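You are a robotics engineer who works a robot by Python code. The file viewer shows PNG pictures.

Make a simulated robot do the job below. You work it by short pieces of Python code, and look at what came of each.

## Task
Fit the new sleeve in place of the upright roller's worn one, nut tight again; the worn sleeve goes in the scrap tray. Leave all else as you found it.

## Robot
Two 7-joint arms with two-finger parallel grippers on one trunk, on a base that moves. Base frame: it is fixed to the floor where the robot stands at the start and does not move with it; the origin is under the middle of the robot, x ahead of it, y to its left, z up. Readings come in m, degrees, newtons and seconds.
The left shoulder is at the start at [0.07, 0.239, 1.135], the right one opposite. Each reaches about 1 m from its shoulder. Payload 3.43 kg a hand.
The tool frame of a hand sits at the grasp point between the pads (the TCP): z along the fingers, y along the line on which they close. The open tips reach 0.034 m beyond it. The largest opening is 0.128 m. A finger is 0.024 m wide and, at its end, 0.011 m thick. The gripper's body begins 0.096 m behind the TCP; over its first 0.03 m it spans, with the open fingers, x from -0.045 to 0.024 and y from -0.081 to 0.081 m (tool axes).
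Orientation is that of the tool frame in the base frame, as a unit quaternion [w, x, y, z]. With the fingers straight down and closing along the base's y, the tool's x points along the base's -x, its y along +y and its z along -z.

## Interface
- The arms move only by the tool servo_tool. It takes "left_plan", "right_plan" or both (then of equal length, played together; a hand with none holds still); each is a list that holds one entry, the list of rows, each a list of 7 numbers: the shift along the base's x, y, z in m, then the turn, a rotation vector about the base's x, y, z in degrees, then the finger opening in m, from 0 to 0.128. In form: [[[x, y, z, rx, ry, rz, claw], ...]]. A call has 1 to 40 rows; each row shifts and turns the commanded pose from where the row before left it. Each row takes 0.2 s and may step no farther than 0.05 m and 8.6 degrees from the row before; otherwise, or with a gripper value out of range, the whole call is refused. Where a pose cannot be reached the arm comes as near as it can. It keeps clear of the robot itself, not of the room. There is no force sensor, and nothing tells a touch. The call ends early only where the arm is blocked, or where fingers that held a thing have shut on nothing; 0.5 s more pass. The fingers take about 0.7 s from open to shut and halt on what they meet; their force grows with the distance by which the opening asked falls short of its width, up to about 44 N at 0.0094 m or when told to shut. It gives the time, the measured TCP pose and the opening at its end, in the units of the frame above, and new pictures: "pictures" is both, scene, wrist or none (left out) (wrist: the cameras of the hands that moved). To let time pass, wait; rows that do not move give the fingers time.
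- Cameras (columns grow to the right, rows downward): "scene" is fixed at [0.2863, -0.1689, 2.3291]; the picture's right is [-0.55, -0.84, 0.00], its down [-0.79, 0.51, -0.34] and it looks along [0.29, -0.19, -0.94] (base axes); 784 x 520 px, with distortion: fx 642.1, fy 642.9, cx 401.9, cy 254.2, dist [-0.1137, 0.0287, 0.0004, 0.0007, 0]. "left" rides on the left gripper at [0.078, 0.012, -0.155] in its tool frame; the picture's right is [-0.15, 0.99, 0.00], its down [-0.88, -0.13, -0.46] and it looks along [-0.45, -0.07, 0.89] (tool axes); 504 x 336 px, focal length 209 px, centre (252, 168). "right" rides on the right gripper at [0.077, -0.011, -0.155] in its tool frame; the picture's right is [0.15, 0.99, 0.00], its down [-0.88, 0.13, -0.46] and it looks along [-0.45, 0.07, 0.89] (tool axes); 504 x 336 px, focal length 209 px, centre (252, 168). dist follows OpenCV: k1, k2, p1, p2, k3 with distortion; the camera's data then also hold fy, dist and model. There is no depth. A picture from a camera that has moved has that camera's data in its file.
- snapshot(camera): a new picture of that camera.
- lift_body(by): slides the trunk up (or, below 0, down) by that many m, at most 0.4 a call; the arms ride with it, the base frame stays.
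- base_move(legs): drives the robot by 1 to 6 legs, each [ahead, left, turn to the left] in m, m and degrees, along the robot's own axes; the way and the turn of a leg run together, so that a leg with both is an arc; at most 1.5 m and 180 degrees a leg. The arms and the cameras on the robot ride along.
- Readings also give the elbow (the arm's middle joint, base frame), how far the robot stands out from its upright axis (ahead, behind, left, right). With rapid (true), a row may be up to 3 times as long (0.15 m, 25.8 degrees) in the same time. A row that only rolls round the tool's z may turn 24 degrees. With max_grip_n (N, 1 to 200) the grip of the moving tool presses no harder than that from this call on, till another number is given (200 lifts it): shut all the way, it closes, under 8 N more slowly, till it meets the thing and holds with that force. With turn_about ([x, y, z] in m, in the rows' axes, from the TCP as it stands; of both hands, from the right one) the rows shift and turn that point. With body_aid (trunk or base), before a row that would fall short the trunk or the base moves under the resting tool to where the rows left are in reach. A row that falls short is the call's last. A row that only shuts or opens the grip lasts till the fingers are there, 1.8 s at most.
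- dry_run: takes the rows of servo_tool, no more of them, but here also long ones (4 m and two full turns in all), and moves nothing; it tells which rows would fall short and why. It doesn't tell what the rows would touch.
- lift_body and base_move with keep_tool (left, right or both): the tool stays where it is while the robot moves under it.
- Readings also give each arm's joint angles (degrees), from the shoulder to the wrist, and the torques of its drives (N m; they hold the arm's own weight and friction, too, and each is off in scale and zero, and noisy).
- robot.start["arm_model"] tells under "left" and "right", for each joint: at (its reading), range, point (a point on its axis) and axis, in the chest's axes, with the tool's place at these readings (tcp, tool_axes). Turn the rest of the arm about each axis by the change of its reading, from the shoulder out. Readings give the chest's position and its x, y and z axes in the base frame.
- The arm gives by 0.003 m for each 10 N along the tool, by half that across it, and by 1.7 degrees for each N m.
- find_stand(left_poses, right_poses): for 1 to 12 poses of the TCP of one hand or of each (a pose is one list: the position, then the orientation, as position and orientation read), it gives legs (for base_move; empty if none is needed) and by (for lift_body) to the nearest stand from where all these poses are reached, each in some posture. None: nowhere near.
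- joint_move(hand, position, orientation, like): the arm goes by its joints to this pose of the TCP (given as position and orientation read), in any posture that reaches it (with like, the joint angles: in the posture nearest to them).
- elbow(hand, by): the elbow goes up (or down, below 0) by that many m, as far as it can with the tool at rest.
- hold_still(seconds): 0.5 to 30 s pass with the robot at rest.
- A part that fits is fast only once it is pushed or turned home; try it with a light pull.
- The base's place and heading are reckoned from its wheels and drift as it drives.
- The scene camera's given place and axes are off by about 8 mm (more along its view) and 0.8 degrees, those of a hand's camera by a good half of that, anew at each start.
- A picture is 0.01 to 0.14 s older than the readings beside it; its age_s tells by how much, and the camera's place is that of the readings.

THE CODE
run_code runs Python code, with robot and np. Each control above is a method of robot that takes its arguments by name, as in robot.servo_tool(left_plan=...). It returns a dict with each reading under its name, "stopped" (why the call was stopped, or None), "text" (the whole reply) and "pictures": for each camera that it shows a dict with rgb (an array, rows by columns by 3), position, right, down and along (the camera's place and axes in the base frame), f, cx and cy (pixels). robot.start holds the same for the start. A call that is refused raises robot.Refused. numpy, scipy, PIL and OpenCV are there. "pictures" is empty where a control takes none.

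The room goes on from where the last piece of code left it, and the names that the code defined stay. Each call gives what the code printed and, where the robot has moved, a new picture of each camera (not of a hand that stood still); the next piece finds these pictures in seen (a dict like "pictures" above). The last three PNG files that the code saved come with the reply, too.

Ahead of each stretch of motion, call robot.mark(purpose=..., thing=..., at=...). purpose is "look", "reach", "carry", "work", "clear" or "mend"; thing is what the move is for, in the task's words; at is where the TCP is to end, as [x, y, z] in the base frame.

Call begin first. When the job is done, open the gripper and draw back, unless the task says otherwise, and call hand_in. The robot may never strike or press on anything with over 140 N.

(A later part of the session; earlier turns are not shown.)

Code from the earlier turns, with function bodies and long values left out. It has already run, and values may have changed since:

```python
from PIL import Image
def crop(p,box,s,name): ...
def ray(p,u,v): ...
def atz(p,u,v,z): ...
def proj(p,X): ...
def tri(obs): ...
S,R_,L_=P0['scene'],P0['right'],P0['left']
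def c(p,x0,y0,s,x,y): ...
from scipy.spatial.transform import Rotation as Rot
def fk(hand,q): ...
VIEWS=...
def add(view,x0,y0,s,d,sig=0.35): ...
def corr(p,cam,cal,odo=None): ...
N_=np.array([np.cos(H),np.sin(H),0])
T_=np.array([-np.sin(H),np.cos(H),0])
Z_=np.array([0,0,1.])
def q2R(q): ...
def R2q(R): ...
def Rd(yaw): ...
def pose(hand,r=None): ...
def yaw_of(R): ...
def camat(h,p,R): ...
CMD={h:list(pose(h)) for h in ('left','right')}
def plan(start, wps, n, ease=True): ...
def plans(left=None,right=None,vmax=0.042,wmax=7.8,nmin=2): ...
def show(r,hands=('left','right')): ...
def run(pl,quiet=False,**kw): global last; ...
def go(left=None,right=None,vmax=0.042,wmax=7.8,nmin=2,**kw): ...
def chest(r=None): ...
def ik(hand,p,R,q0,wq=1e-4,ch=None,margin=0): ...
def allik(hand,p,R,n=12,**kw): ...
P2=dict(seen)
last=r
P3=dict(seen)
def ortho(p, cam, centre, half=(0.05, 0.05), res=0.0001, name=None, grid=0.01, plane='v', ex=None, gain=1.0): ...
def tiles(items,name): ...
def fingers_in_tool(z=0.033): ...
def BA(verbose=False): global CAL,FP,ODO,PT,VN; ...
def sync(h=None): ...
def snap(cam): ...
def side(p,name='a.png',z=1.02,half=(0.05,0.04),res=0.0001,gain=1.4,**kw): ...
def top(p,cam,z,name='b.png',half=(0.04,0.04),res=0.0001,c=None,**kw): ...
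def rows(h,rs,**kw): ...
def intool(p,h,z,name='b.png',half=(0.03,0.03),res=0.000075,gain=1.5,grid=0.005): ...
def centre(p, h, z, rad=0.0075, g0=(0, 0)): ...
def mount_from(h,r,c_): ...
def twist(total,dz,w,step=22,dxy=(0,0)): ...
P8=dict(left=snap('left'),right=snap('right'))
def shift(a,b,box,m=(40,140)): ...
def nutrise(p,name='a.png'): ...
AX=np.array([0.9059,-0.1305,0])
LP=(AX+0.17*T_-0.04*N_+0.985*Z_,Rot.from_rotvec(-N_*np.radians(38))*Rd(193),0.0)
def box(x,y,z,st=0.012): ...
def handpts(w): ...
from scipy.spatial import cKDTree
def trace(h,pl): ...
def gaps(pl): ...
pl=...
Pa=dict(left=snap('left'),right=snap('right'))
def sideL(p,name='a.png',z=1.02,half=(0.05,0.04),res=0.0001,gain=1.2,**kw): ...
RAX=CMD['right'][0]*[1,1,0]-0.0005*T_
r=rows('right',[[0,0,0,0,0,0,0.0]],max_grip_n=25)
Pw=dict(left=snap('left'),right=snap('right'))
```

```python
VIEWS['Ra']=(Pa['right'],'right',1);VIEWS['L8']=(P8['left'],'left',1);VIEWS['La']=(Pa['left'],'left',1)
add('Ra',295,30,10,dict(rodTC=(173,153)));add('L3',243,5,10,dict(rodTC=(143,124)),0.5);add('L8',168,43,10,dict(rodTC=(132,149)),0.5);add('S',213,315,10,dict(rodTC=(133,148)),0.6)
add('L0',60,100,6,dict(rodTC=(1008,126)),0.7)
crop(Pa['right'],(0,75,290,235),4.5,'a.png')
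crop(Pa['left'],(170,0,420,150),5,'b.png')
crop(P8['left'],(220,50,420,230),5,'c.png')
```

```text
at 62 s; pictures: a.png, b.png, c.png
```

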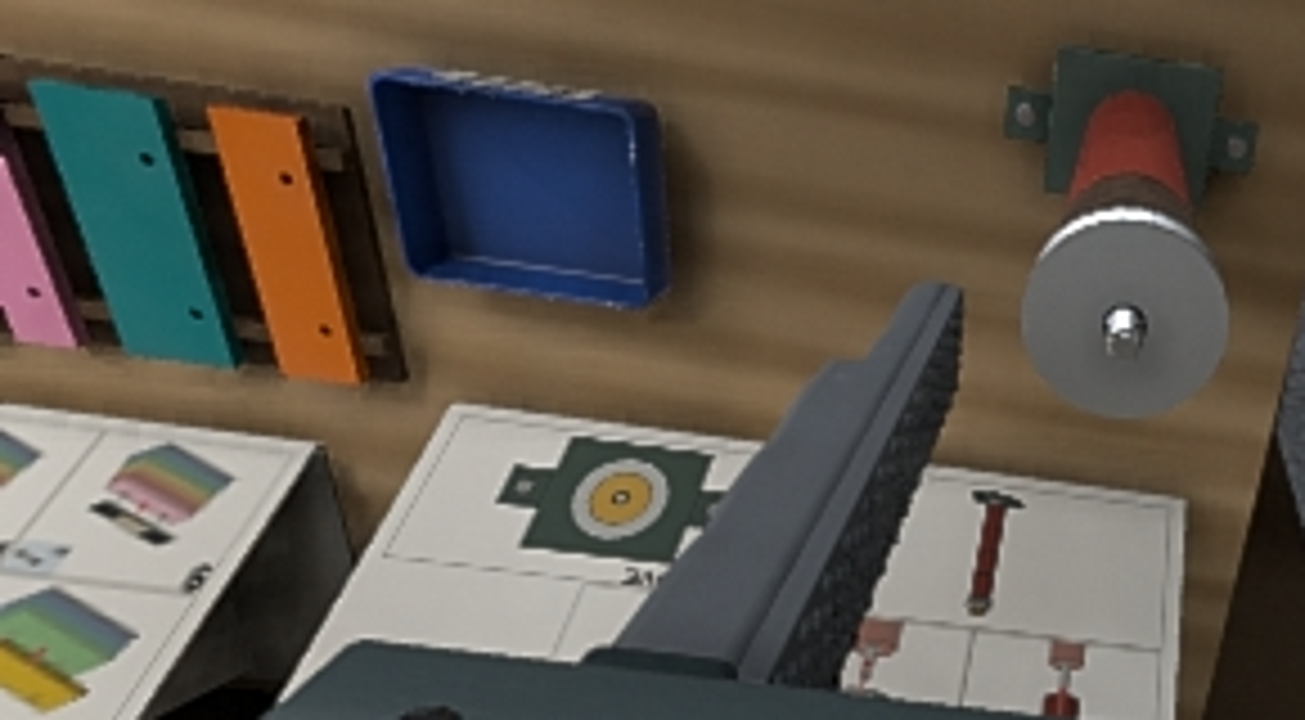

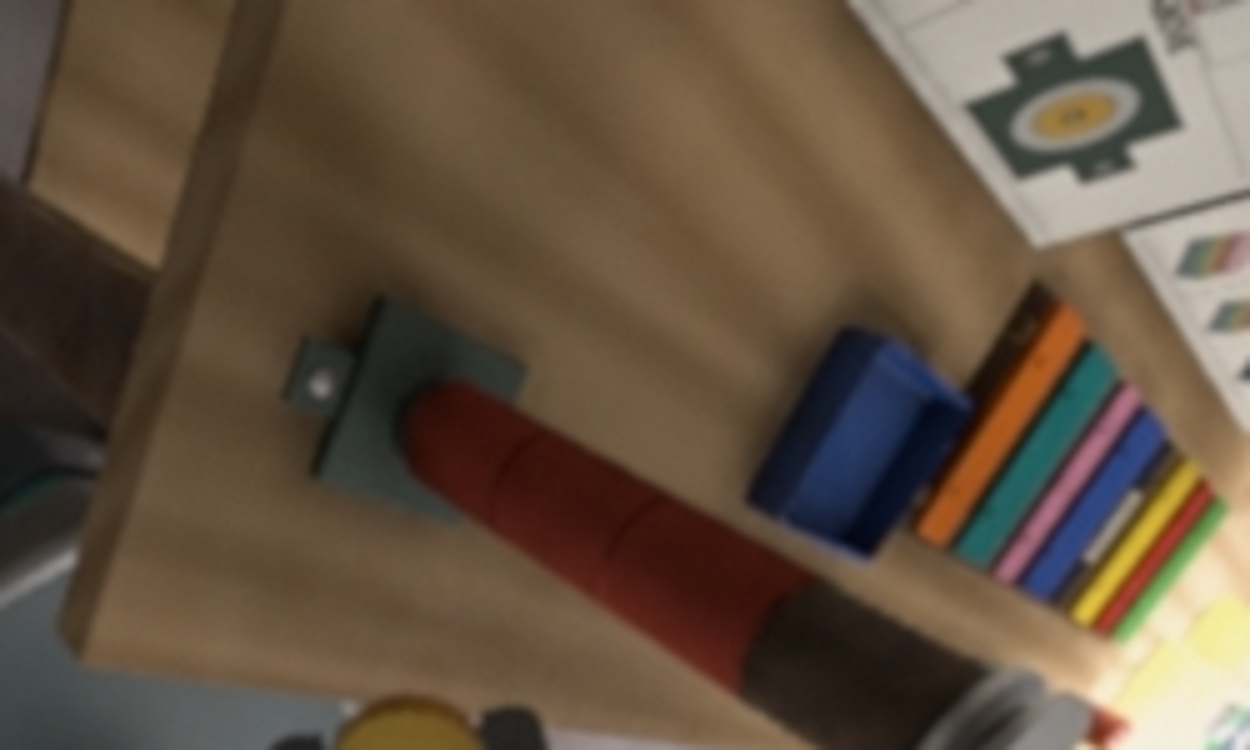

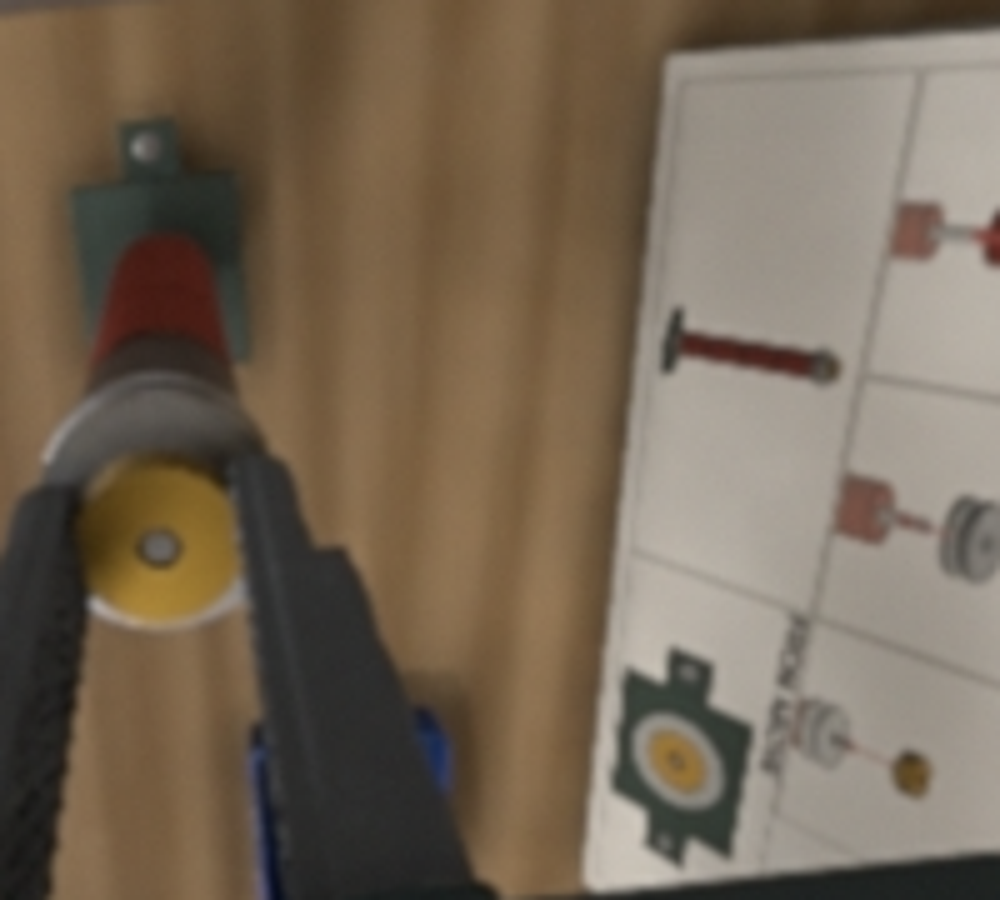

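```python
add('Ra',0,75,4.5,dict(tN=(148,159),tF=(196,314),oN=(286,179),oF=(326,330),pF=(35,292),cBR=(450,404),sbc=(319,442),cc=(621,497),cBL=(1186,498),cX=(973,630),scR=(1025,113),scL=(1236,148)))
add('La',170,0,5,dict(rodTC=(85,662),scL=(321,381),cc=(1075,116),cBR=(1038,247)),0.5)
add('L8',220,50,5,dict(scL=(148,147),nut0=(159,547),cBL=(667,55),cX=(863,377),cc=(677,761),c7=(912,774)),0.45)
BA()
Rac=corr(Pa['right'],'right',CAL);Lac=corr(Pa['left'],'left',CAL)
TR=[tri([(Rac,a/4.5,75+b/4.5),(Lac,170+c_/5,d/5)]) for a,b,c_,d in ((368,73,868,562),(412,277,975,405),(648,310,885,335),(632,106,778,515))]
print(TR);TRAY=np.mean([t[0] for t in TR],0);print(TRAY,(TRAY-AX)@N_,(TRAY-AX)@T_)
```

```text
rms 0.4702849845469046 max 3.3155834734571386
scene [ 1.7051  2.1438 -1.1721] [-0.8049  0.0781 -0.5432] -0.0009 sd [4.4303 4.2676 4.5503] [0.1491 0.1478 0.1117]
left [ 1.6893 -1.8703 -0.8673] [ 0.4043 -0.3186 -0.3207] 0.0007 sd [0.4027 0.5522 1.3794] [0.0915 0.0942 0.0803]
right [ 1.7052 -2.3958 -3.2155] [ 0.4126 -0.0111 -0.104 ] -0.0004 sd [0.4309 0.6492 1.2539] [0.1121 0.087  0.0856]
odo [ 0.0005  0.0052 -0.0066] fp [-0.0005  0.0011]
R0 [ 0.09  0.01 -0.08] [-0.    0.06  0.01]; L0 [-0.07  0.05  0.04] [-0.03 -0.01 -0.01]; R1 [-0.01  0.09  0.16] [-0.05 -0.03 -0.01]; L1 [-0.07  0.06 -0.04] [-0.   -0.05  0.  ]; L3 [ 0.11 -0.14  0.12] [0.02 0.06 0.03]; R3 [ 0.19 -0.05 -0.15] [0.04 0.05 0.01]; Ra [-0.22 -0.07 -0.04] [ 0.03 -0.07 -0.01]; L8 [-0.09  0.16  0.12] [-0.06 -0.04  0.06]; La [-0.16 -0.11 -0.25] [ 0.09 -0.01 -0.03]; 
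nut0 [ 0.9051 -0.1308  1.0257] [0.4175 0.5134 0.9576]
rodTC [0.817  0.0101 0.7425] [0.7376 0.7636 1.9152]
scL [ 0.9217 -0.0815  0.7484] [0.6067 0.5892 1.1393]
scR [ 0.8875 -0.1796  0.7483] [0.641  0.5935 1.1151]
slv [ 0.5643 -1.0223  0.7995] [1.4882 1.6096 2.0898]
[(array([ 0.8115, -0.4659,  0.7702]), [0.0007, 0.0007]), (array([ 0.904 , -0.4934,  0.7752]), [0.0, 0.0]), (array([ 0.9415, -0.3855,  0.7726]), [0.0014, 0.0014]), (array([ 0.8498, -0.3554,  0.7697]), [0.0021, 0.0021])]
[ 0.8767 -0.4251  0.7719] 0.06981757150886685 -0.28766735085868295
at 62 s; pictures: none, as the robot has not moved
```

```python
WP=RAX-0.16*T_-0.035*N_
R19=Rd(-19.3)
robot.mark(purpose="carry",thing="roller's washer",at=[float(WP[0]),float(WP[1]),0.777])
def chain(h,segs):
    # segs: list of either raw rows or (waypoints, kwargs); returns one plan
    save=[CMD[h][0].copy(),CMD[h][1],CMD[h][2]];out=[]
    for s in segs:
        rs=plans(**{h:s[0]},**s[1])[h+'_plan'][0] if isinstance(s,tuple) else [[float(a) for a in r] for r in s]
        for row in rs: CMD[h]=[CMD[h][0]+np.array(row[:3]),Rot.from_rotvec(np.radians(row[3:6]))*CMD[h][1],row[6]]
        out+=rs
    CMD[h]=save
    return {h+'_plan':[out]}
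def up(ds,w): return [[0,0,d,0,0,0,w] for d in ds]
pl=chain('right',[up([0.004,0.009,0.013,0.014,0.008],0.0),([(RAX-0.05*T_-0.01*N_+1.083*Z_,R19,0.0),(WP+0.025*T_+1.02*Z_,R19,0.0),(WP+0.9*Z_,R19,0.0),(WP+0.781*Z_,R19,0.0)],{})])
gaps(pl);d=robot.dry_run(**pl)['text'];print(d)
if 'every row' in d:
    r=run(pl)
    Pn=dict(left=snap('left'),right=snap('right'));Pw1=Pn
    ortho(Pn['left'],'left',WP+0.76*Z_,(0.06,0.05),0.00015,'a.png',gain=1.5);intool(Pn['right'],'right',0.018,half=(0.045,0.04),res=0.0001,gain=1.2)
```

```text
0.068 0.125 0.015 [0.9243 0.0432 0.985 ] [ 0.9057 -0.131   1.0325]
0.069 0.125 0.015 [0.9243 0.0432 0.985 ] [ 0.9057 -0.131   1.0415]
0.073 0.125 0.015 [0.9243 0.0432 0.985 ] [ 0.9057 -0.131   1.0545]
0.080 0.125 0.017 [0.9243 0.0432 0.985 ] [ 0.9057 -0.131   1.0685]
0.085 0.125 0.023 [0.9243 0.0432 0.985 ] [ 0.9057 -0.131   1.0765]
0.091 0.125 0.021 [0.9243 0.0432 0.985 ] [ 0.9026 -0.1365  1.0784]
0.108 0.125 0.025 [0.9243 0.0432 0.985 ] [ 0.8933 -0.1528  1.0819]
0.133 0.125 0.030 [0.9243 0.0432 0.985 ] [ 0.8781 -0.1774  1.0829]
0.160 0.125 0.054 [0.9243 0.0432 0.985 ] [ 0.8573 -0.2061  1.0705]
0.186 0.125 0.085 [0.9243 0.0432 0.985 ] [ 0.8377 -0.2318  1.0449]
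0.203 0.125 0.102 [0.9243 0.0432 0.985 ] [ 0.8276 -0.2481  1.0169]
0.209 0.125 0.084 [0.9243 0.0432 0.985 ] [ 0.8238 -0.2584  0.9848]
0.202 0.125 0.074 [0.9243 0.0432 0.985 ] [ 0.8211 -0.2663  0.9473]
0.198 0.125 0.075 [0.9243 0.0432 0.985 ] [ 0.8199 -0.2702  0.9089]
0.196 0.125 0.076 [0.9243 0.0432 0.985 ] [ 0.8198 -0.2704  0.8725]
0.196 0.125 0.076 [0.9243 0.0432 0.985 ] [ 0.8198 -0.2704  0.8361]
0.197 0.125 0.076 [0.9243 0.0432 0.985 ] [ 0.8198 -0.2704  0.8055]
0.199 0.125 0.076 [0.9243 0.0432 0.985 ] [ 0.8198 -0.2704  0.7871]
0.200 0.125 0.076 [0.9243 0.0432 0.985 ] [ 0.8198 -0.2704  0.781 ]
every row is in reach
t 66.7 stopped None chest [0.3709, -0.1967, 1.1363]
right [ 0.8206 -0.2692  0.7817] yaw -19.2 z [-0.0049 -0.0052 -1.    ] w 0.0491 err mm [0.7806 1.212  0.7   ] rot err [-0.3   0.28  0.07]
   q [93.3, 2.4, -112.6, 107.4, -93.6, 67.8, -75.0] tau [24.61, -0.5, 9.67, -0.63, 0.18, 0.08, -0.21] elbow [0.762, -0.5765, 1.1491]
at 67 s; pictures: scene, right, a.png, b.png
```

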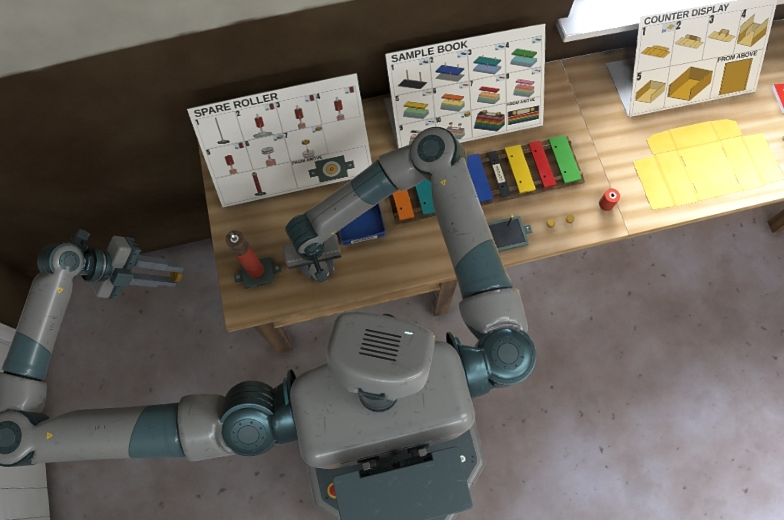

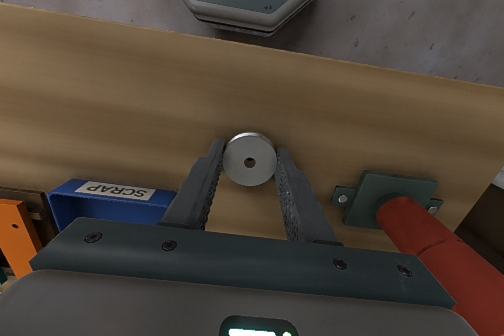

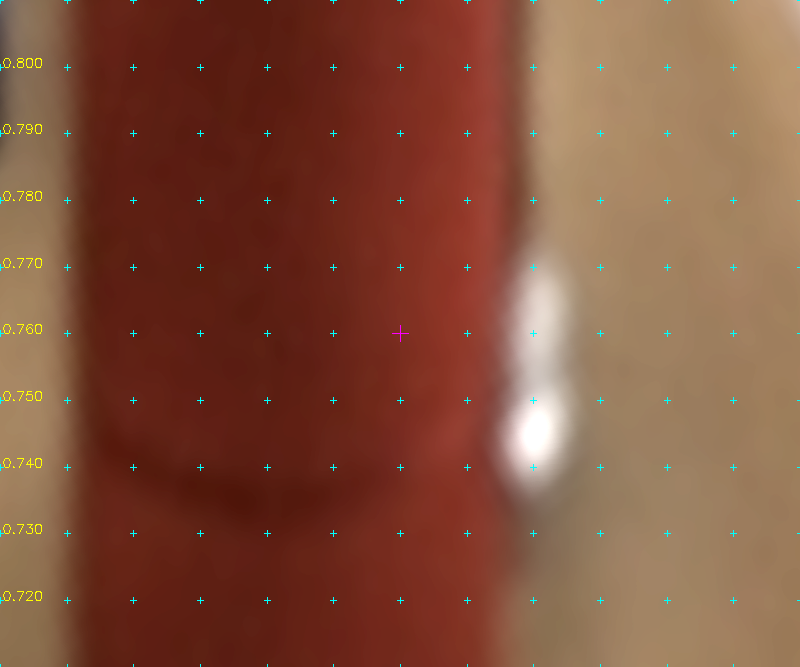

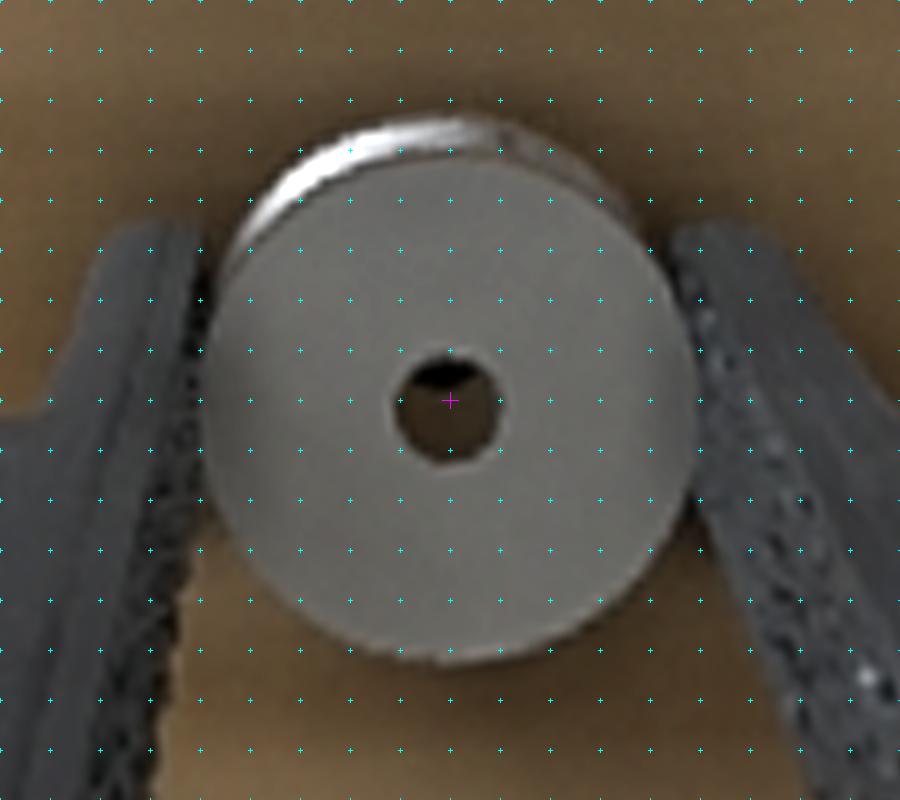

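```python
r=rows('right',up([-0.003,-0.0025],0.0))
```

```text
t 67.4 stopped None chest [0.371, -0.1967, 1.1363]
right [ 0.8199 -0.2687  0.7763] yaw -19.2 z [-0.0049 -0.0052 -1.    ] w 0.0491 err mm [0.0806 1.712  0.8   ] rot err [-0.3   0.28  0.07]
   q [92.8, 2.3, -112.9, 107.2, -94.1, 67.6, -74.9] tau [24.29, -1.46, 9.44, -0.31, 0.02, 0.02, -0.11] elbow [0.7581, -0.5767, 1.1463]
at 67 s; pictures: scene, right
```

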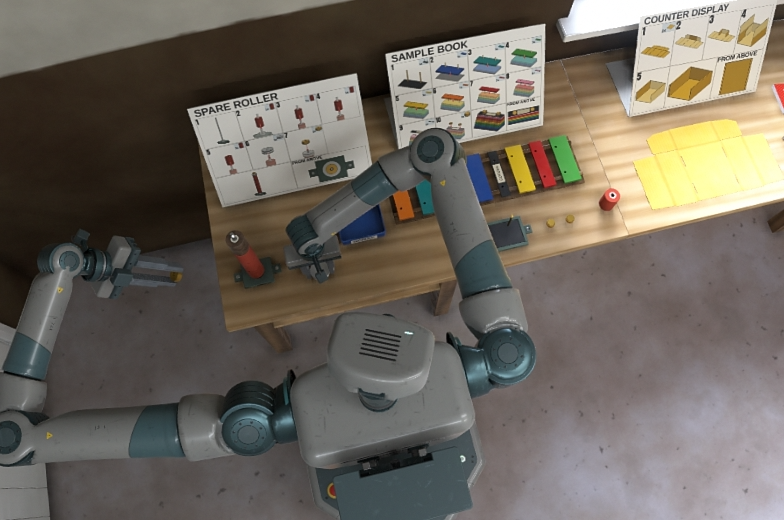

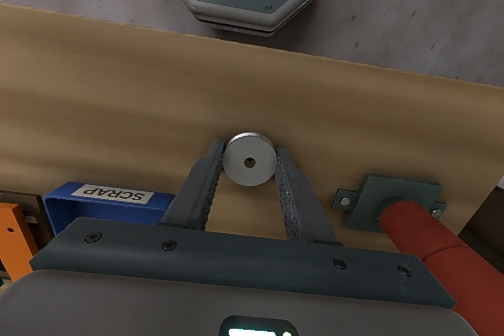

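```python
pb=snap('right')
r=rows('right',up([-0.0025],0.0));pc=snap('right')
def camdz(pa,pb,z=0.741):
    # how far the camera really sank between two pictures, from the roller's foot
    cam=dict(pb);cam.update({k:pa[k] for k in ('position','right','down','along')})
    A=ortho(pa,'right',PT['scR'],(0.02,0.02),0.0001,None,plane='h',ex=T_)[0];B=ortho(cam,'right',PT['scR'],(0.02,0.02),0.0001,None,plane='h',ex=T_)[0]
    s=shift(A,B,(60,60,340,340),(55,55));d=PT['scR']-pa['position']
    return s,s[0][0]*(-d[2])/(d@T_)
print(camdz(Pw1['right'],pb),camdz(pb,pc))
```

```text
t 68.0 stopped None chest [0.3707, -0.1967, 1.1363]
right [ 0.8189 -0.2697  0.7736] yaw -19.2 z [-0.0046 -0.0033 -1.    ] w 0.0491 err mm [-0.9194  0.712   0.6   ] rot err [-0.19  0.26  0.07]
   q [92.7, 2.3, -113.0, 107.2, -94.3, 67.5, -74.8] tau [23.53, -0.55, 8.96, -0.6, -0.06, 0.05, -0.22] elbow [0.761, -0.5748, 1.1435]
((array([ 3.8, -3.2]), 0.87), np.float64(6.132496713267708)) ((array([ 0.8, -1.5]), 0.93), np.float64(1.2527495291238522))
at 68 s; pictures: scene
```

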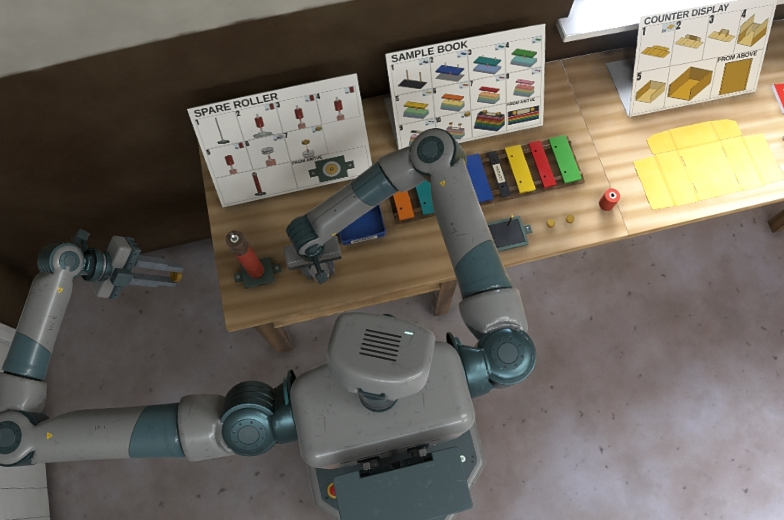

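```python
WPOSE=CMD['right'][0].copy()
robot.mark(purpose="clear",thing="roller's washer",at=[float(WP[0]),float(WP[1]),0.82])
print(centre(pc,'right',0.018,0.009))
r=rows('right',[[0,0,0,0,0,0,0.066]]);pd=snap('right');print(centre(pd,'right',0.018,0.009));Pwdown=pd
Image.fromarray(np.hstack([intool(p,'right',0.018,None,half=(0.035,0.035),res=0.0001,gain=1.3)[1] for p in (pc,pd)])).save('b.png')
```

```text
(array([-1.  , -0.18]), np.float64(0.048))
t 68.6 stopped None chest [0.3707, -0.1967, 1.1363]
right [ 0.8193 -0.2699  0.7733] yaw -19.2 z [ 0.001  -0.0062 -1.    ] w 0.0661 err mm [-0.5194  0.512   0.3   ] rot err [-0.36 -0.06  0.07]
   q [92.7, 2.2, -113.1, 107.4, -94.8, 67.5, -74.4] tau [24.47, -1.46, 8.62, -0.11, 0.03, 0.11, -0.12] elbow [0.764, -0.5752, 1.146]
(array([-0.65, -0.04]), np.float64(0.041))
at 69 s; pictures: scene, right, b.png
```

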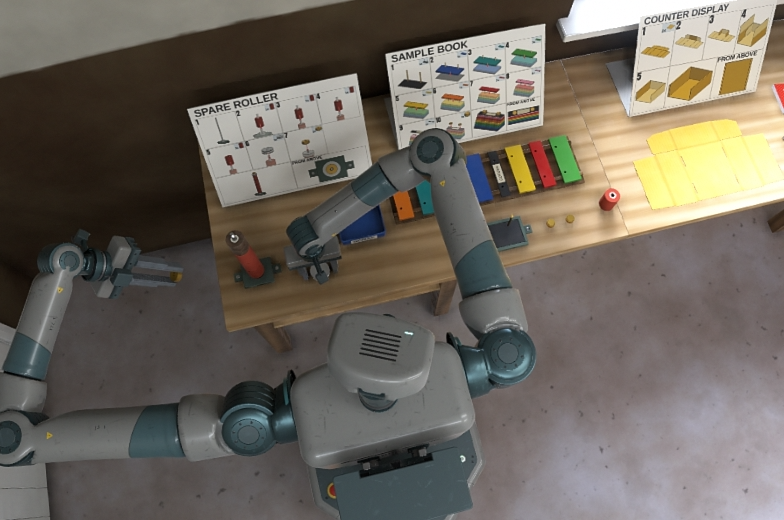

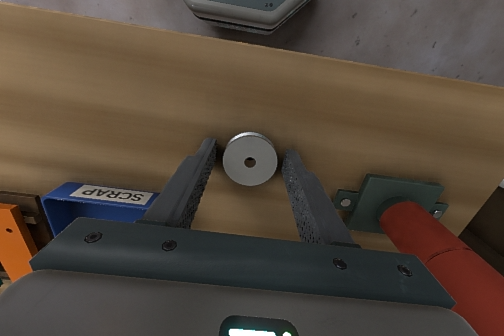

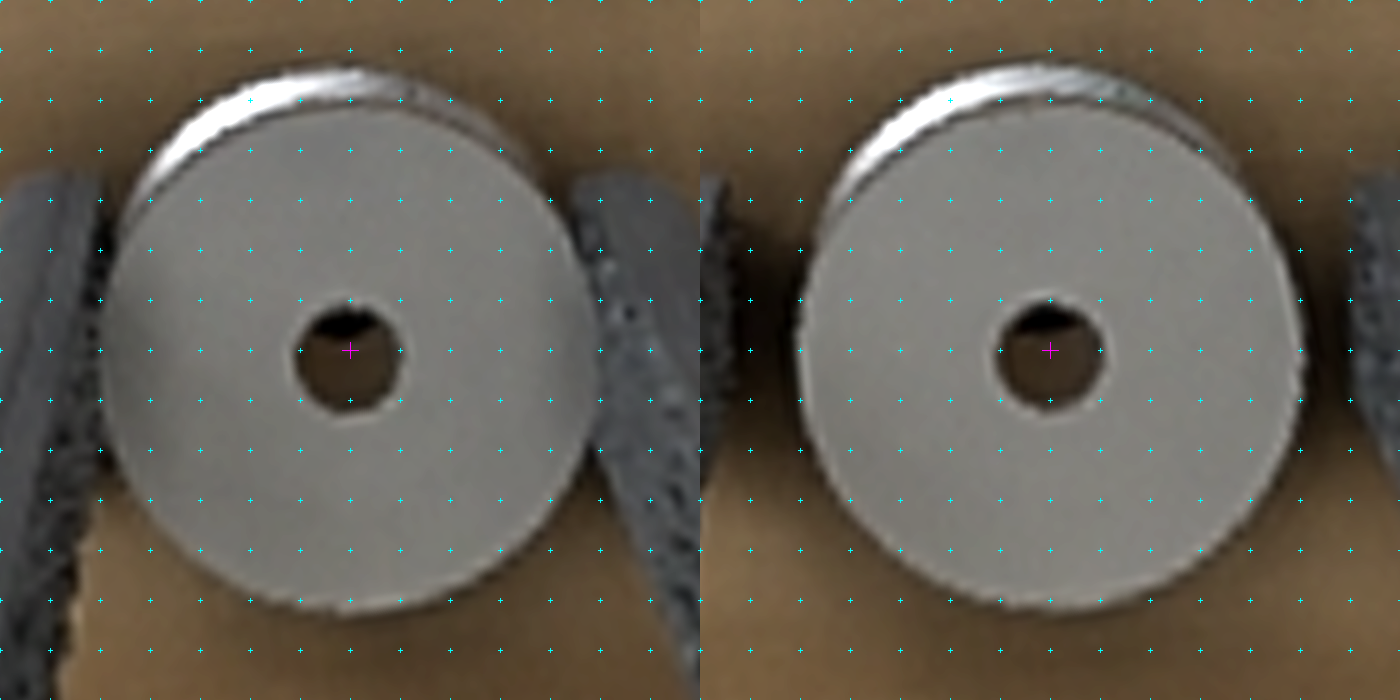

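```python
robot.mark(purpose="reach",thing="worn sleeve",at=[float(RAX[0]),float(RAX[1]),0.99])
pl=chain('right',[([(WP+0.9*Z_,R19,0.066),(WP+0.025*T_+1.01*Z_,R19,0.066),(RAX-0.055*T_-0.01*N_+1.08*Z_,R19,0.066),(RAX-0.008*T_+1.072*Z_,R19,0.066),(RAX+1.04*Z_,R19,0.064),(RAX+0.99*Z_,R19,0.06)],dict(vmax=0.034))])
gaps(pl);d=robot.dry_run(**pl)['text'];print(d)
if 'every row' in d:
    r=run(pl)
    Pn=dict(left=snap('left'),right=snap('right'));Ps0=Pn
    sideL(Pn['left'],z=0.98,half=(0.06,0.06),res=0.00015,gain=1.6);intool(Pn['right'],'right',-0.002,half=(0.045,0.04),res=0.0001,gain=1.4)
```

```text
0.201 0.125 0.076 [0.9243 0.0432 0.985 ] [ 0.8198 -0.2704  0.7781]
0.198 0.125 0.076 [0.9243 0.0432 0.985 ] [ 0.8198 -0.2704  0.7933]
0.196 0.125 0.076 [0.9243 0.0432 0.985 ] [ 0.8198 -0.2704  0.8184]
0.196 0.125 0.076 [0.9243 0.0432 0.985 ] [ 0.8198 -0.2704  0.8485]
0.196 0.125 0.076 [0.9243 0.0432 0.985 ] [ 0.8198 -0.2704  0.8784]
0.198 0.125 0.075 [0.9243 0.0432 0.985 ] [ 0.8199 -0.2702  0.9082]
0.200 0.125 0.072 [0.9243 0.0432 0.985 ] [ 0.8209 -0.2668  0.9392]
0.204 0.125 0.077 [0.9243 0.0432 0.985 ] [ 0.8232 -0.26    0.97  ]
0.207 0.125 0.089 [0.9243 0.0432 0.985 ] [ 0.8263 -0.2513  0.9981]
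0.195 0.125 0.079 [0.9243 0.0432 0.985 ] [ 0.8314 -0.2409  1.0227]
0.177 0.125 0.059 [0.9243 0.0432 0.985 ] [ 0.8435 -0.2246  1.0484]
0.158 0.125 0.034 [0.9243 0.0432 0.985 ] [ 0.8599 -0.2042  1.0698]
0.136 0.125 0.022 [0.9243 0.0432 0.985 ] [ 0.8764 -0.1821  1.0799]
0.107 0.125 0.020 [0.9243 0.0432 0.985 ] [ 0.8941 -0.1546  1.0774]
0.084 0.125 0.029 [0.9243 0.0432 0.985 ] [ 0.9041 -0.1359  1.0675]
0.068 0.125 0.031 [0.9243 0.0432 0.985 ] [ 0.9057 -0.131   1.0351]
0.067 0.125 0.030 [0.9243 0.0432 0.985 ] [ 0.9057 -0.131   1.0102]
0.067 0.125 0.030 [0.9243 0.0432 0.985 ] [ 0.9057 -0.131   0.9951]
0.067 0.125 0.029 [0.9243 0.0432 0.985 ] [ 0.9057 -0.131   0.99  ]
every row is in reach
t 73.0 stopped None chest [0.3712, -0.1956, 1.1348]
right [ 0.9056 -0.1298  0.9911] yaw -19.2 z [ 0.0033 -0.0046 -1.    ] w 0.0601 err mm [-0.1347  1.1719  1.1   ] rot err [-0.26 -0.19  0.07]
   q [108.4, -15.1, -96.4, 77.9, -70.6, 83.2, -89.1] tau [23.42, 3.56, 9.16, -3.24, 0.05, 0.05, -0.11] elbow [0.7672, -0.4402, 1.2564]
at 73 s; pictures: scene, right, a.png, b.png
```

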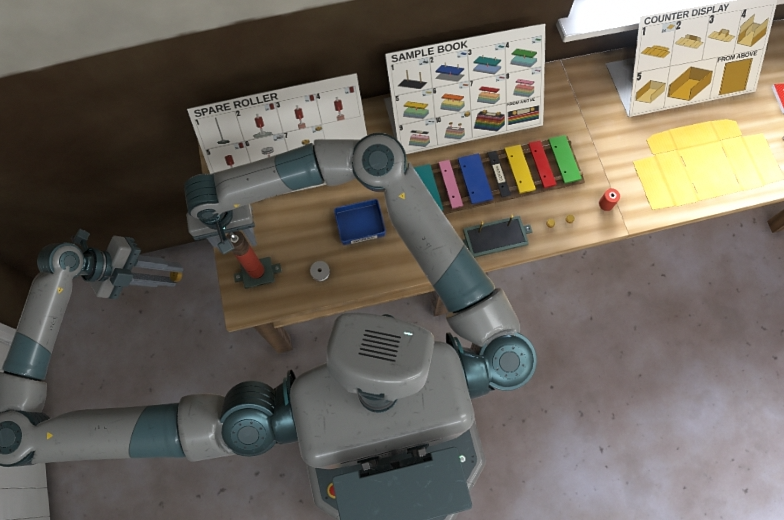

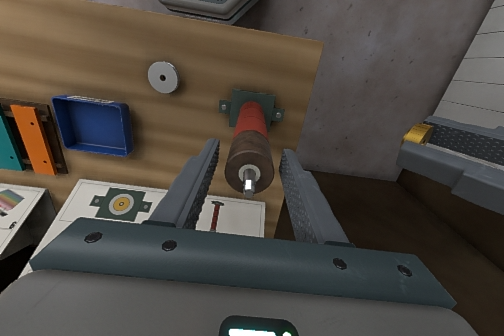

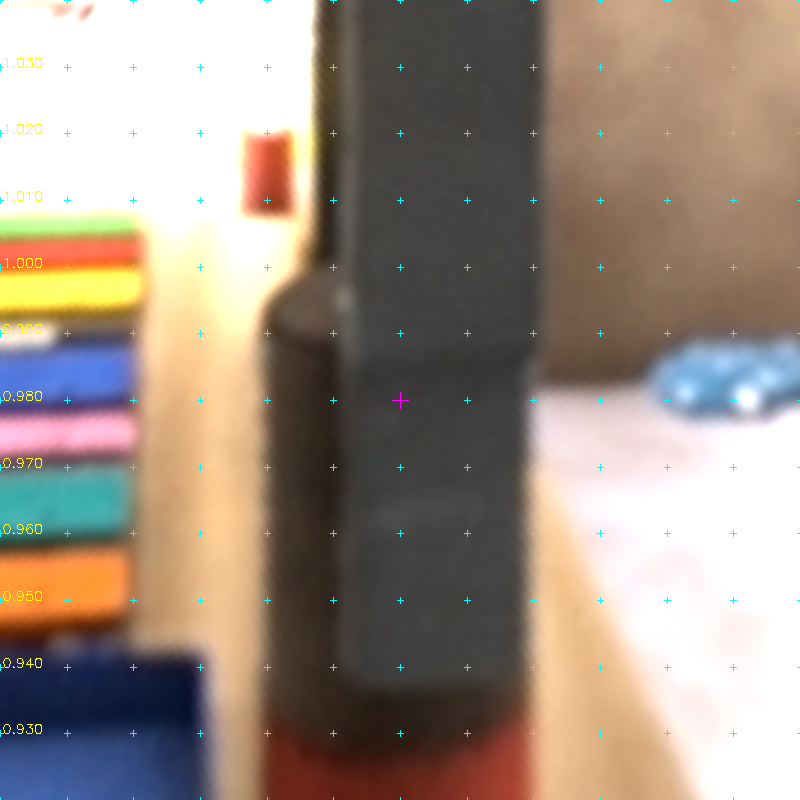

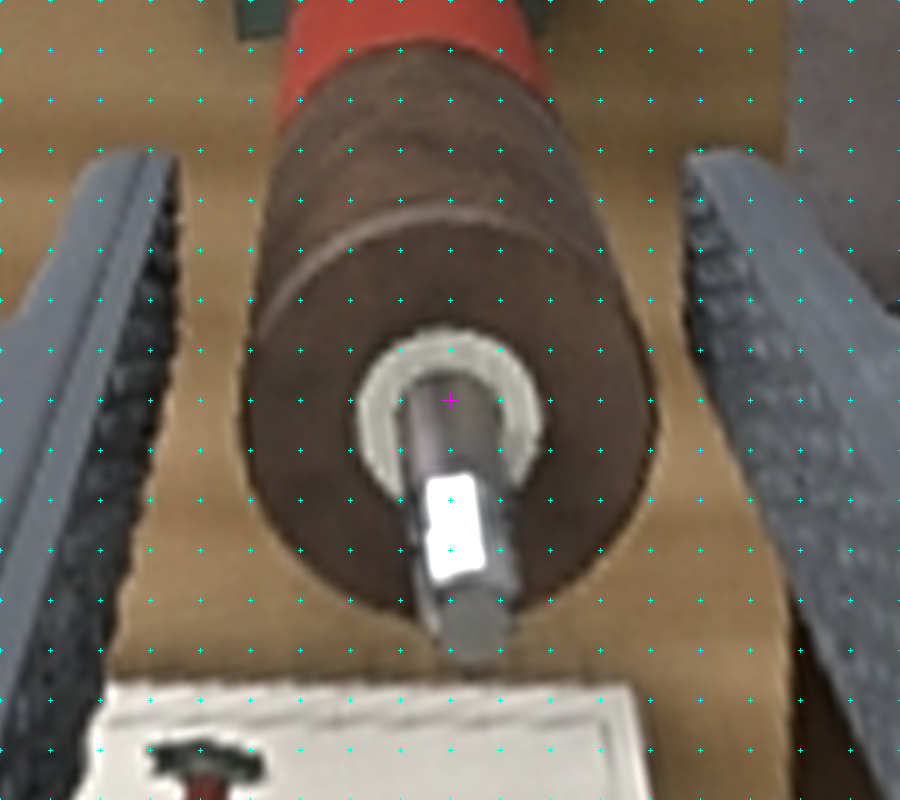

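```python
r=rows('right',[[0.0005*N_[0],0.0005*N_[1],0,0,0,0,0.05],[0,0,0,0,0,0,0.0]]);RAX=CMD['right'][0]*[1,1,0]
Ps1=dict(left=snap('left'),right=snap('right'));rs1=r
robot.mark(purpose="carry",thing="worn sleeve",at=[float(TRAY[0]),float(TRAY[1]),0.797])
r=rows('right',up([0.003,0.007,0.012,0.016,0.018,0.018,0.016,0.01],0.0))
Ps2=dict(left=snap('left'),right=snap('right'));rs2=r
sideL(Ps2['left'],z=1.0,half=(0.06,0.08),res=0.00018,gain=1.4)
Image.fromarray(np.hstack([intool(p['right'],'right',-0.003,None,half=(0.035,0.05),res=0.0001,gain=1.3)[1] for p in (Ps1,Ps2)])).save('b.png')
```

```text
t 74.7 stopped None chest [0.3712, -0.1956, 1.1349]
right [ 0.906  -0.1302  0.9909] yaw -19.2 z [-0.0033 -0.0076 -1.    ] w 0.041 err mm [-0.2066  0.9372  0.9   ] rot err [-0.43  0.19  0.07]
   q [108.3, -15.2, -96.4, 77.7, -70.5, 83.3, -89.3] tau [23.99, 3.9, 9.19, -3.09, 0.17, 0.18, -0.1] elbow [0.7672, -0.4402, 1.2564]
t 76.8 stopped None chest [0.3713, -0.1956, 1.1344]
right [ 0.9066 -0.1296  1.0895] yaw -19.2 z [-0.0053 -0.0072 -1.    ] w 0.0409 err mm [ 0.3934  1.5372 -0.5   ] rot err [-0.41  0.3   0.07]
   q [115.8, -15.4, -90.7, 71.3, -64.3, 91.1, -93.3] tau [24.18, 5.79, 9.23, -4.52, 0.13, 0.19, -0.13] elbow [0.7476, -0.4303, 1.3102]
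at 77 s; pictures: scene, right, a.png, b.png
```

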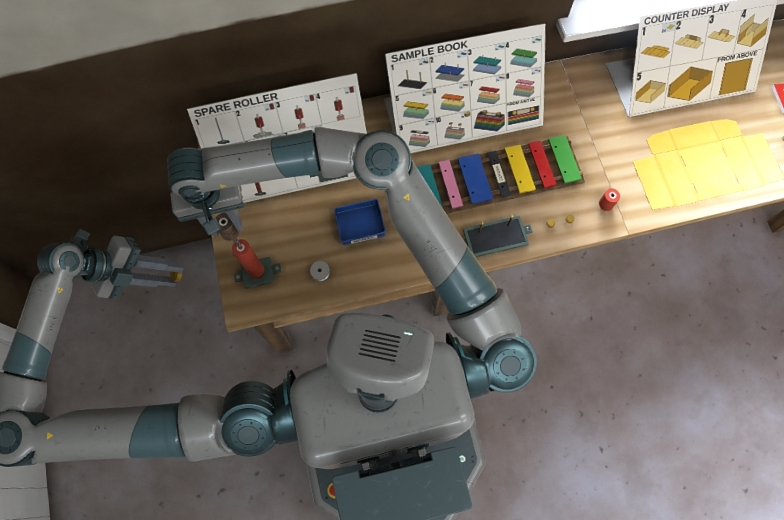

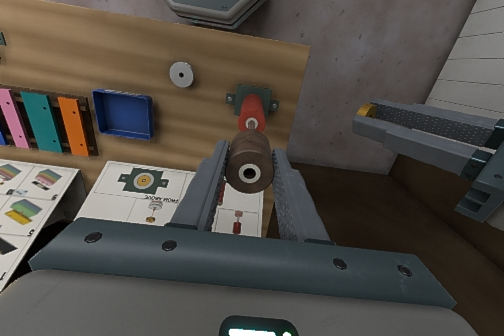

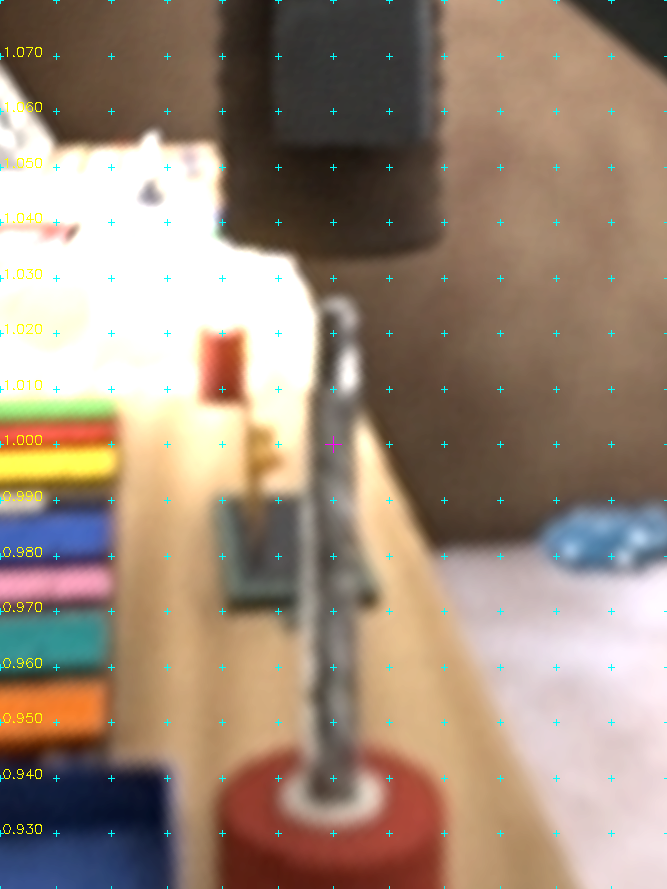

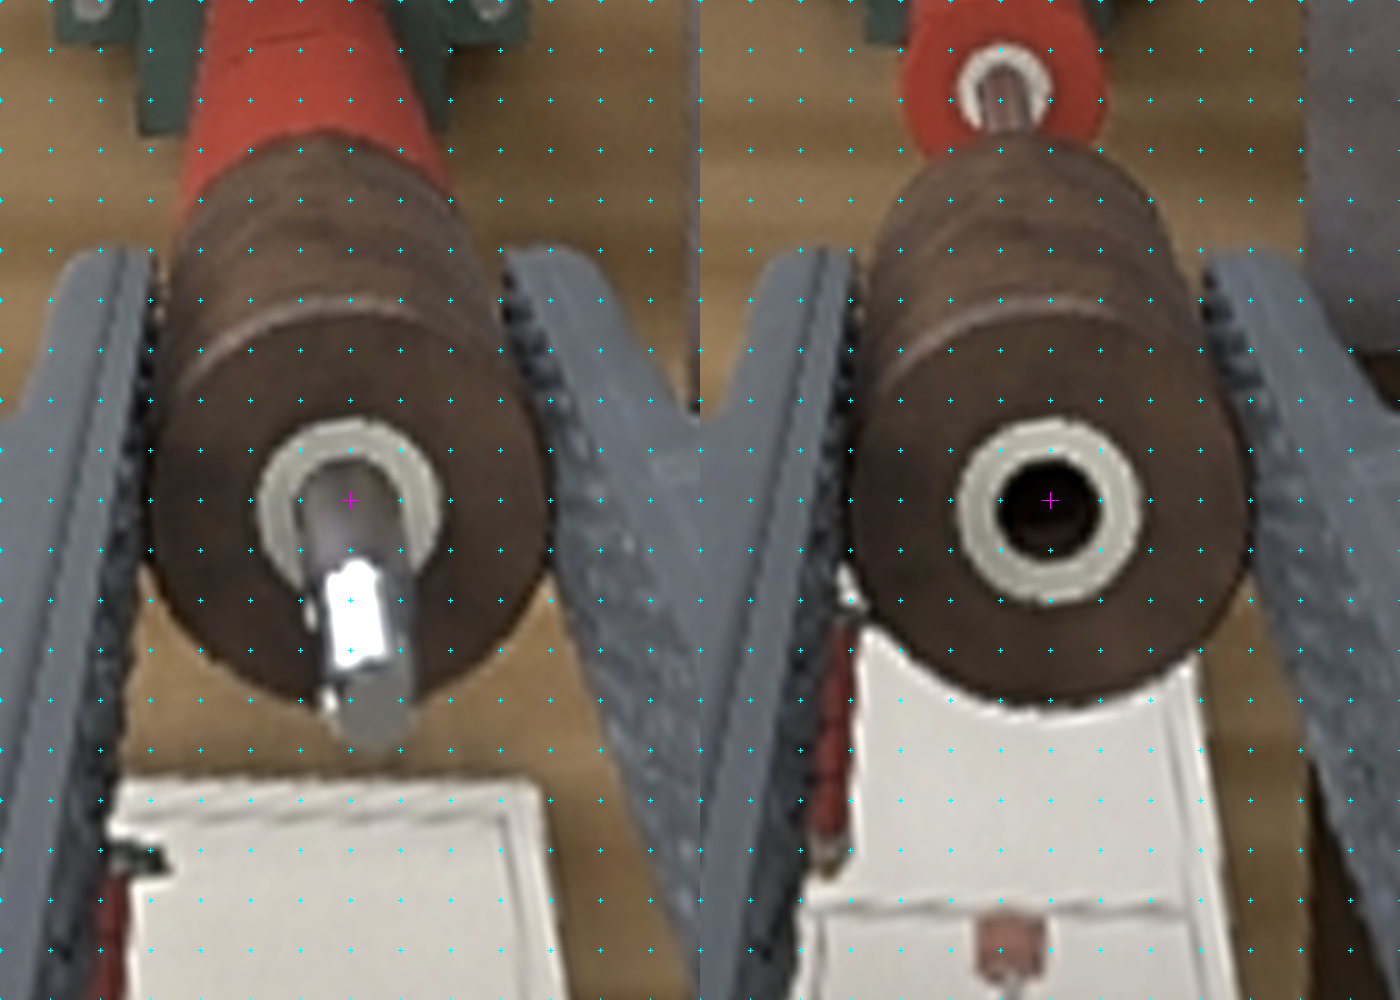

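```python
SABOVE=CMD['right'][0].copy()
TP=TRAY*[1,1,0]
pl=chain('right',[([(RAX-0.05*T_+0.01*N_+1.094*Z_,R19,0.0),(RAX-0.19*T_+0.045*N_+1.02*Z_,R19,0.0),(TP+0.008*T_+0.885*Z_,R19,0.0),(TP+0.84*Z_,R19,0.0),(TP+0.80*Z_,R19,0.0)],{}),up([-0.003,-0.0025],0.0)])
d=robot.dry_run(**pl)['text'];print(d)
if 'every row' in d:
    r=run(pl)
    Pn=dict(left=snap('left'),right=snap('right'));Pt0=Pn;print(centre(Ps2['right'],'right',-0.003,0.012),centre(Pn['right'],'right',-0.003,0.012))
```

```text
every row is in reach
t 80.4 stopped None chest [0.3702, -0.1971, 1.1347]
right [ 0.8761 -0.4238  0.7993] yaw -19.2 z [-0.0013 -0.0079 -1.    ] w 0.0409 err mm [-0.6157  1.2764  4.8   ] rot err [-0.45  0.08  0.07]
   q [92.4, 20.4, -108.8, 103.6, -92.5, 72.3, -96.7] tau [23.12, -1.53, 8.22, -0.16, 0.09, -0.28, -0.2] elbow [0.7023, -0.695, 1.1416]
(array([-1.05, -0.12]), np.float64(0.025)) (array([-1.08, -0.14]), np.float64(0.016))
at 80 s; pictures: scene, right
```

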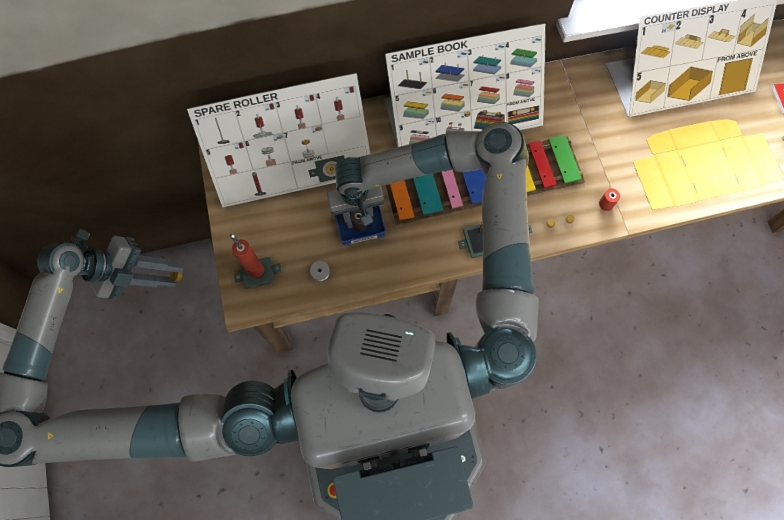

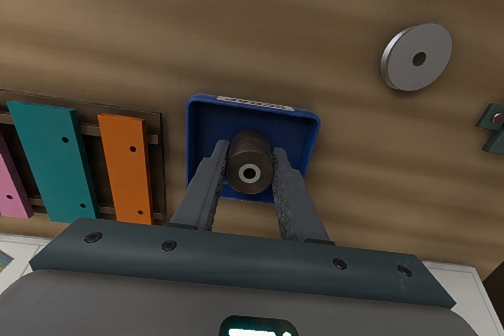

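```python
robot.mark(purpose="clear",thing="worn sleeve",at=[float(TP[0]),float(TP[1]),0.88])
r=rows('right',[[0,0,0.002,0,0,0,0.046],[0,0,0,0,0,0,0.06]]);pe=snap('right');print(centre(pe,'right',-0.003,0.012))
SL=np.array([0.5648,-1.0223,0]);R80=Rd(-80)
pl=chain('right',[([(TP+0.86*Z_,R19,0.06),(TP-0.06*T_-0.01*N_+0.915*Z_,Rd(-25),0.066),(SL+0.08*T_+0.01*N_+0.915*Z_,Rd(-73),0.07),(SL+0.85*Z_,R80,0.07)],{})])
d=robot.dry_run(**pl)['text'];print(d)
if 'every row' in d:
    robot.mark(purpose="reach",thing="new sleeve",at=[0.565,-1.022,0.793])
    r=run(pl)
    pn=snap('right');print(centre(pn,'right',0.053,0.012));intool(pn,'right',0.053,half=(0.045,0.04),res=0.0001,gain=1.0)
```

```text
t 81.0 stopped None chest [0.3706, -0.1967, 1.1364]
right [ 0.8767 -0.423   0.7978] yaw -19.2 z [-0.0033 -0.0076 -1.    ] w 0.0599 err mm [-0.0157  2.0764  1.3   ] rot err [-0.43  0.19  0.07]
   q [92.3, 20.4, -108.8, 103.6, -92.5, 72.2, -96.6] tau [27.01, -0.95, 10.05, -0.29, 0.15, 0.26, -0.16] elbow [0.7032, -0.6962, 1.14]
(array([-2.08, -0.52]), np.float64(0.008))
every row is in reach
t 87.0 stopped None chest [0.3678, -0.1983, 1.1357]
right [ 0.5651 -1.0221  0.8501] yaw -80.2 z [-0.0054 -0.0033 -1.    ] w 0.0682 err mm [0.3 0.2 0.1] rot err [-0.19  0.31 -0.18]
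   q [98.7, 86.7, -107.0, 84.6, -89.1, 82.0, -121.3] tau [11.24, -5.93, 10.41, -0.68, 0.05, 0.21, -0.12] elbow [0.2664, -0.8652, 1.1349]
(array([ 1.81, -1.75]), np.float64(0.601))
at 87 s; pictures: scene, right, b.png
```

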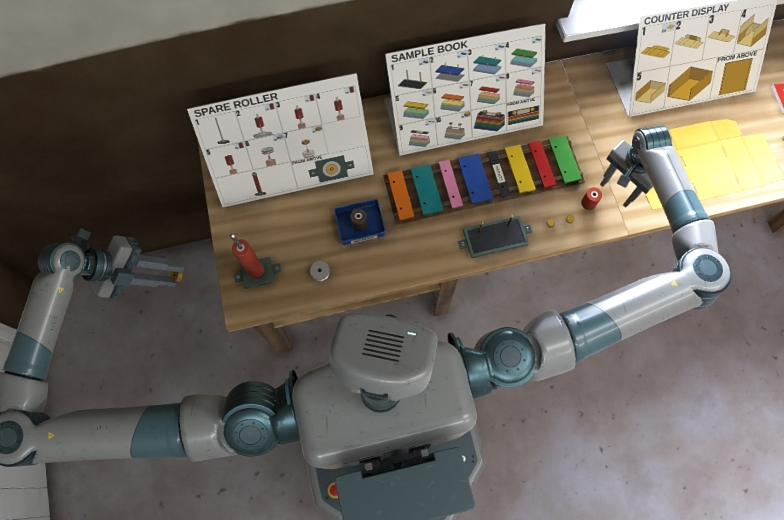

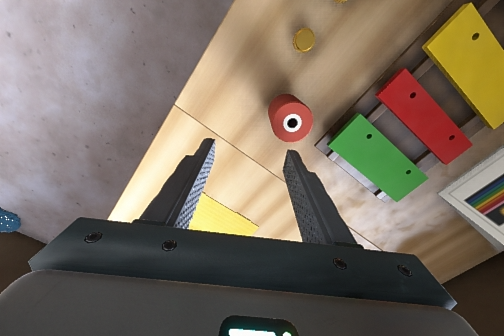

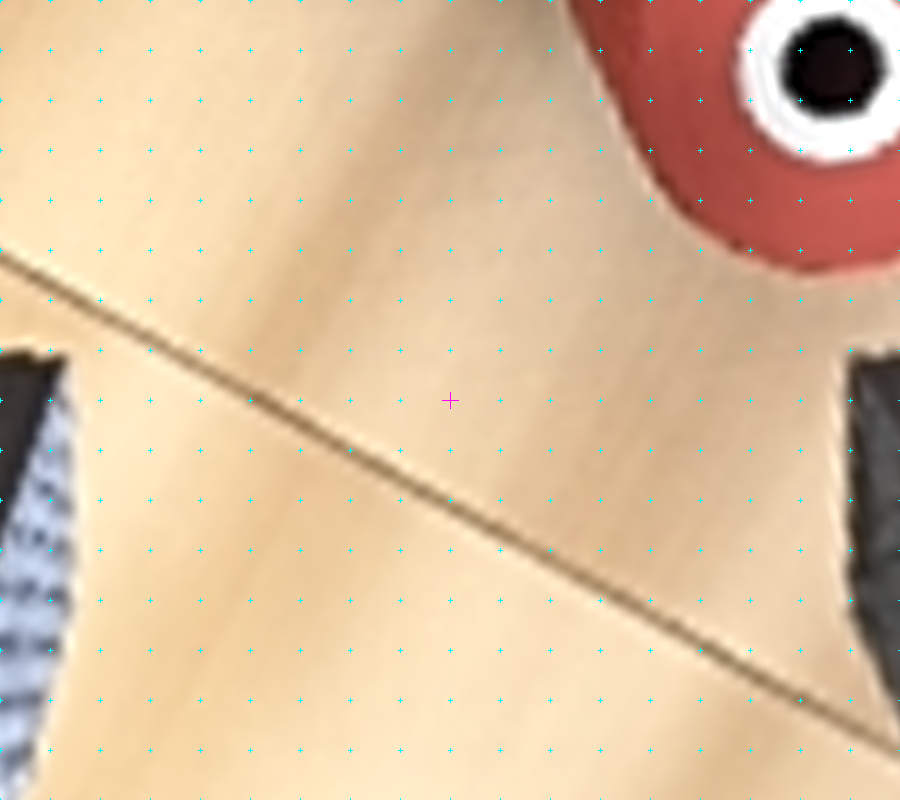

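```python
sn=snap('scene');pn=snap('right')
cc=centre(pn,'right',0.053,0.012,g0=(33,38));print(cc)
SL2=CMD['right'][0]+CMD['right'][1].apply([cc[0][0]/1000,cc[0][1]/1000,0.053]);print(SL2)
Sc=corr(S,'scene',CAL,ODO);print(proj(Sc,SL2))
tiles([(P3['scene'],(500,120,660,260),4),(sn,(500,120,660,260),4)],'a.png')
tiles([(P2['scene'],(210,140,540,310),2.2),(sn,(210,140,540,310),2.2)],'b.png')
Rc=corr(pn,'right',CAL);print({k:proj(Rc,PT[k]).round(1) for k in ('gN','gF','rN','rF','yN','k1')})
print(np.array([a[0] for a in [[WPOSE]]]), np.cumsum(np.array(pl['right_plan'][0])[:,:3],0)[-6:]-np.sum(np.array(pl['right_plan'][0])[:,:3],0)+CMD['right'][0])
crop(pn,(250,10,490,200),5,'c.png')
```

```text
(array([33.21, 38.25]), np.float64(0.01))
[ 0.5967 -0.983   0.797 ]
[[593.4951 193.4845]]
{'gN': array([[369.5, 136.1]]), 'gF': array([[408.8, 172.4]]), 'rN': array([[413.5,  95.1]]), 'rF': array([[452.4, 137.8]]), 'yN': array([[476.5,  36.2]]), 'k1': array([[304. ,  41.5]])}
[[ 0.8198 -0.2704  0.773 ]] [[ 0.6088 -0.934   0.915 ]
 [ 0.5951 -0.9611  0.9127]
 [ 0.5825 -0.9864  0.8931]
 [ 0.5726 -1.0065  0.8689]
 [ 0.5667 -1.0184  0.8545]
 [ 0.5648 -1.0223  0.85  ]]
at 87 s; pictures: a.png, b.png, c.png
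```

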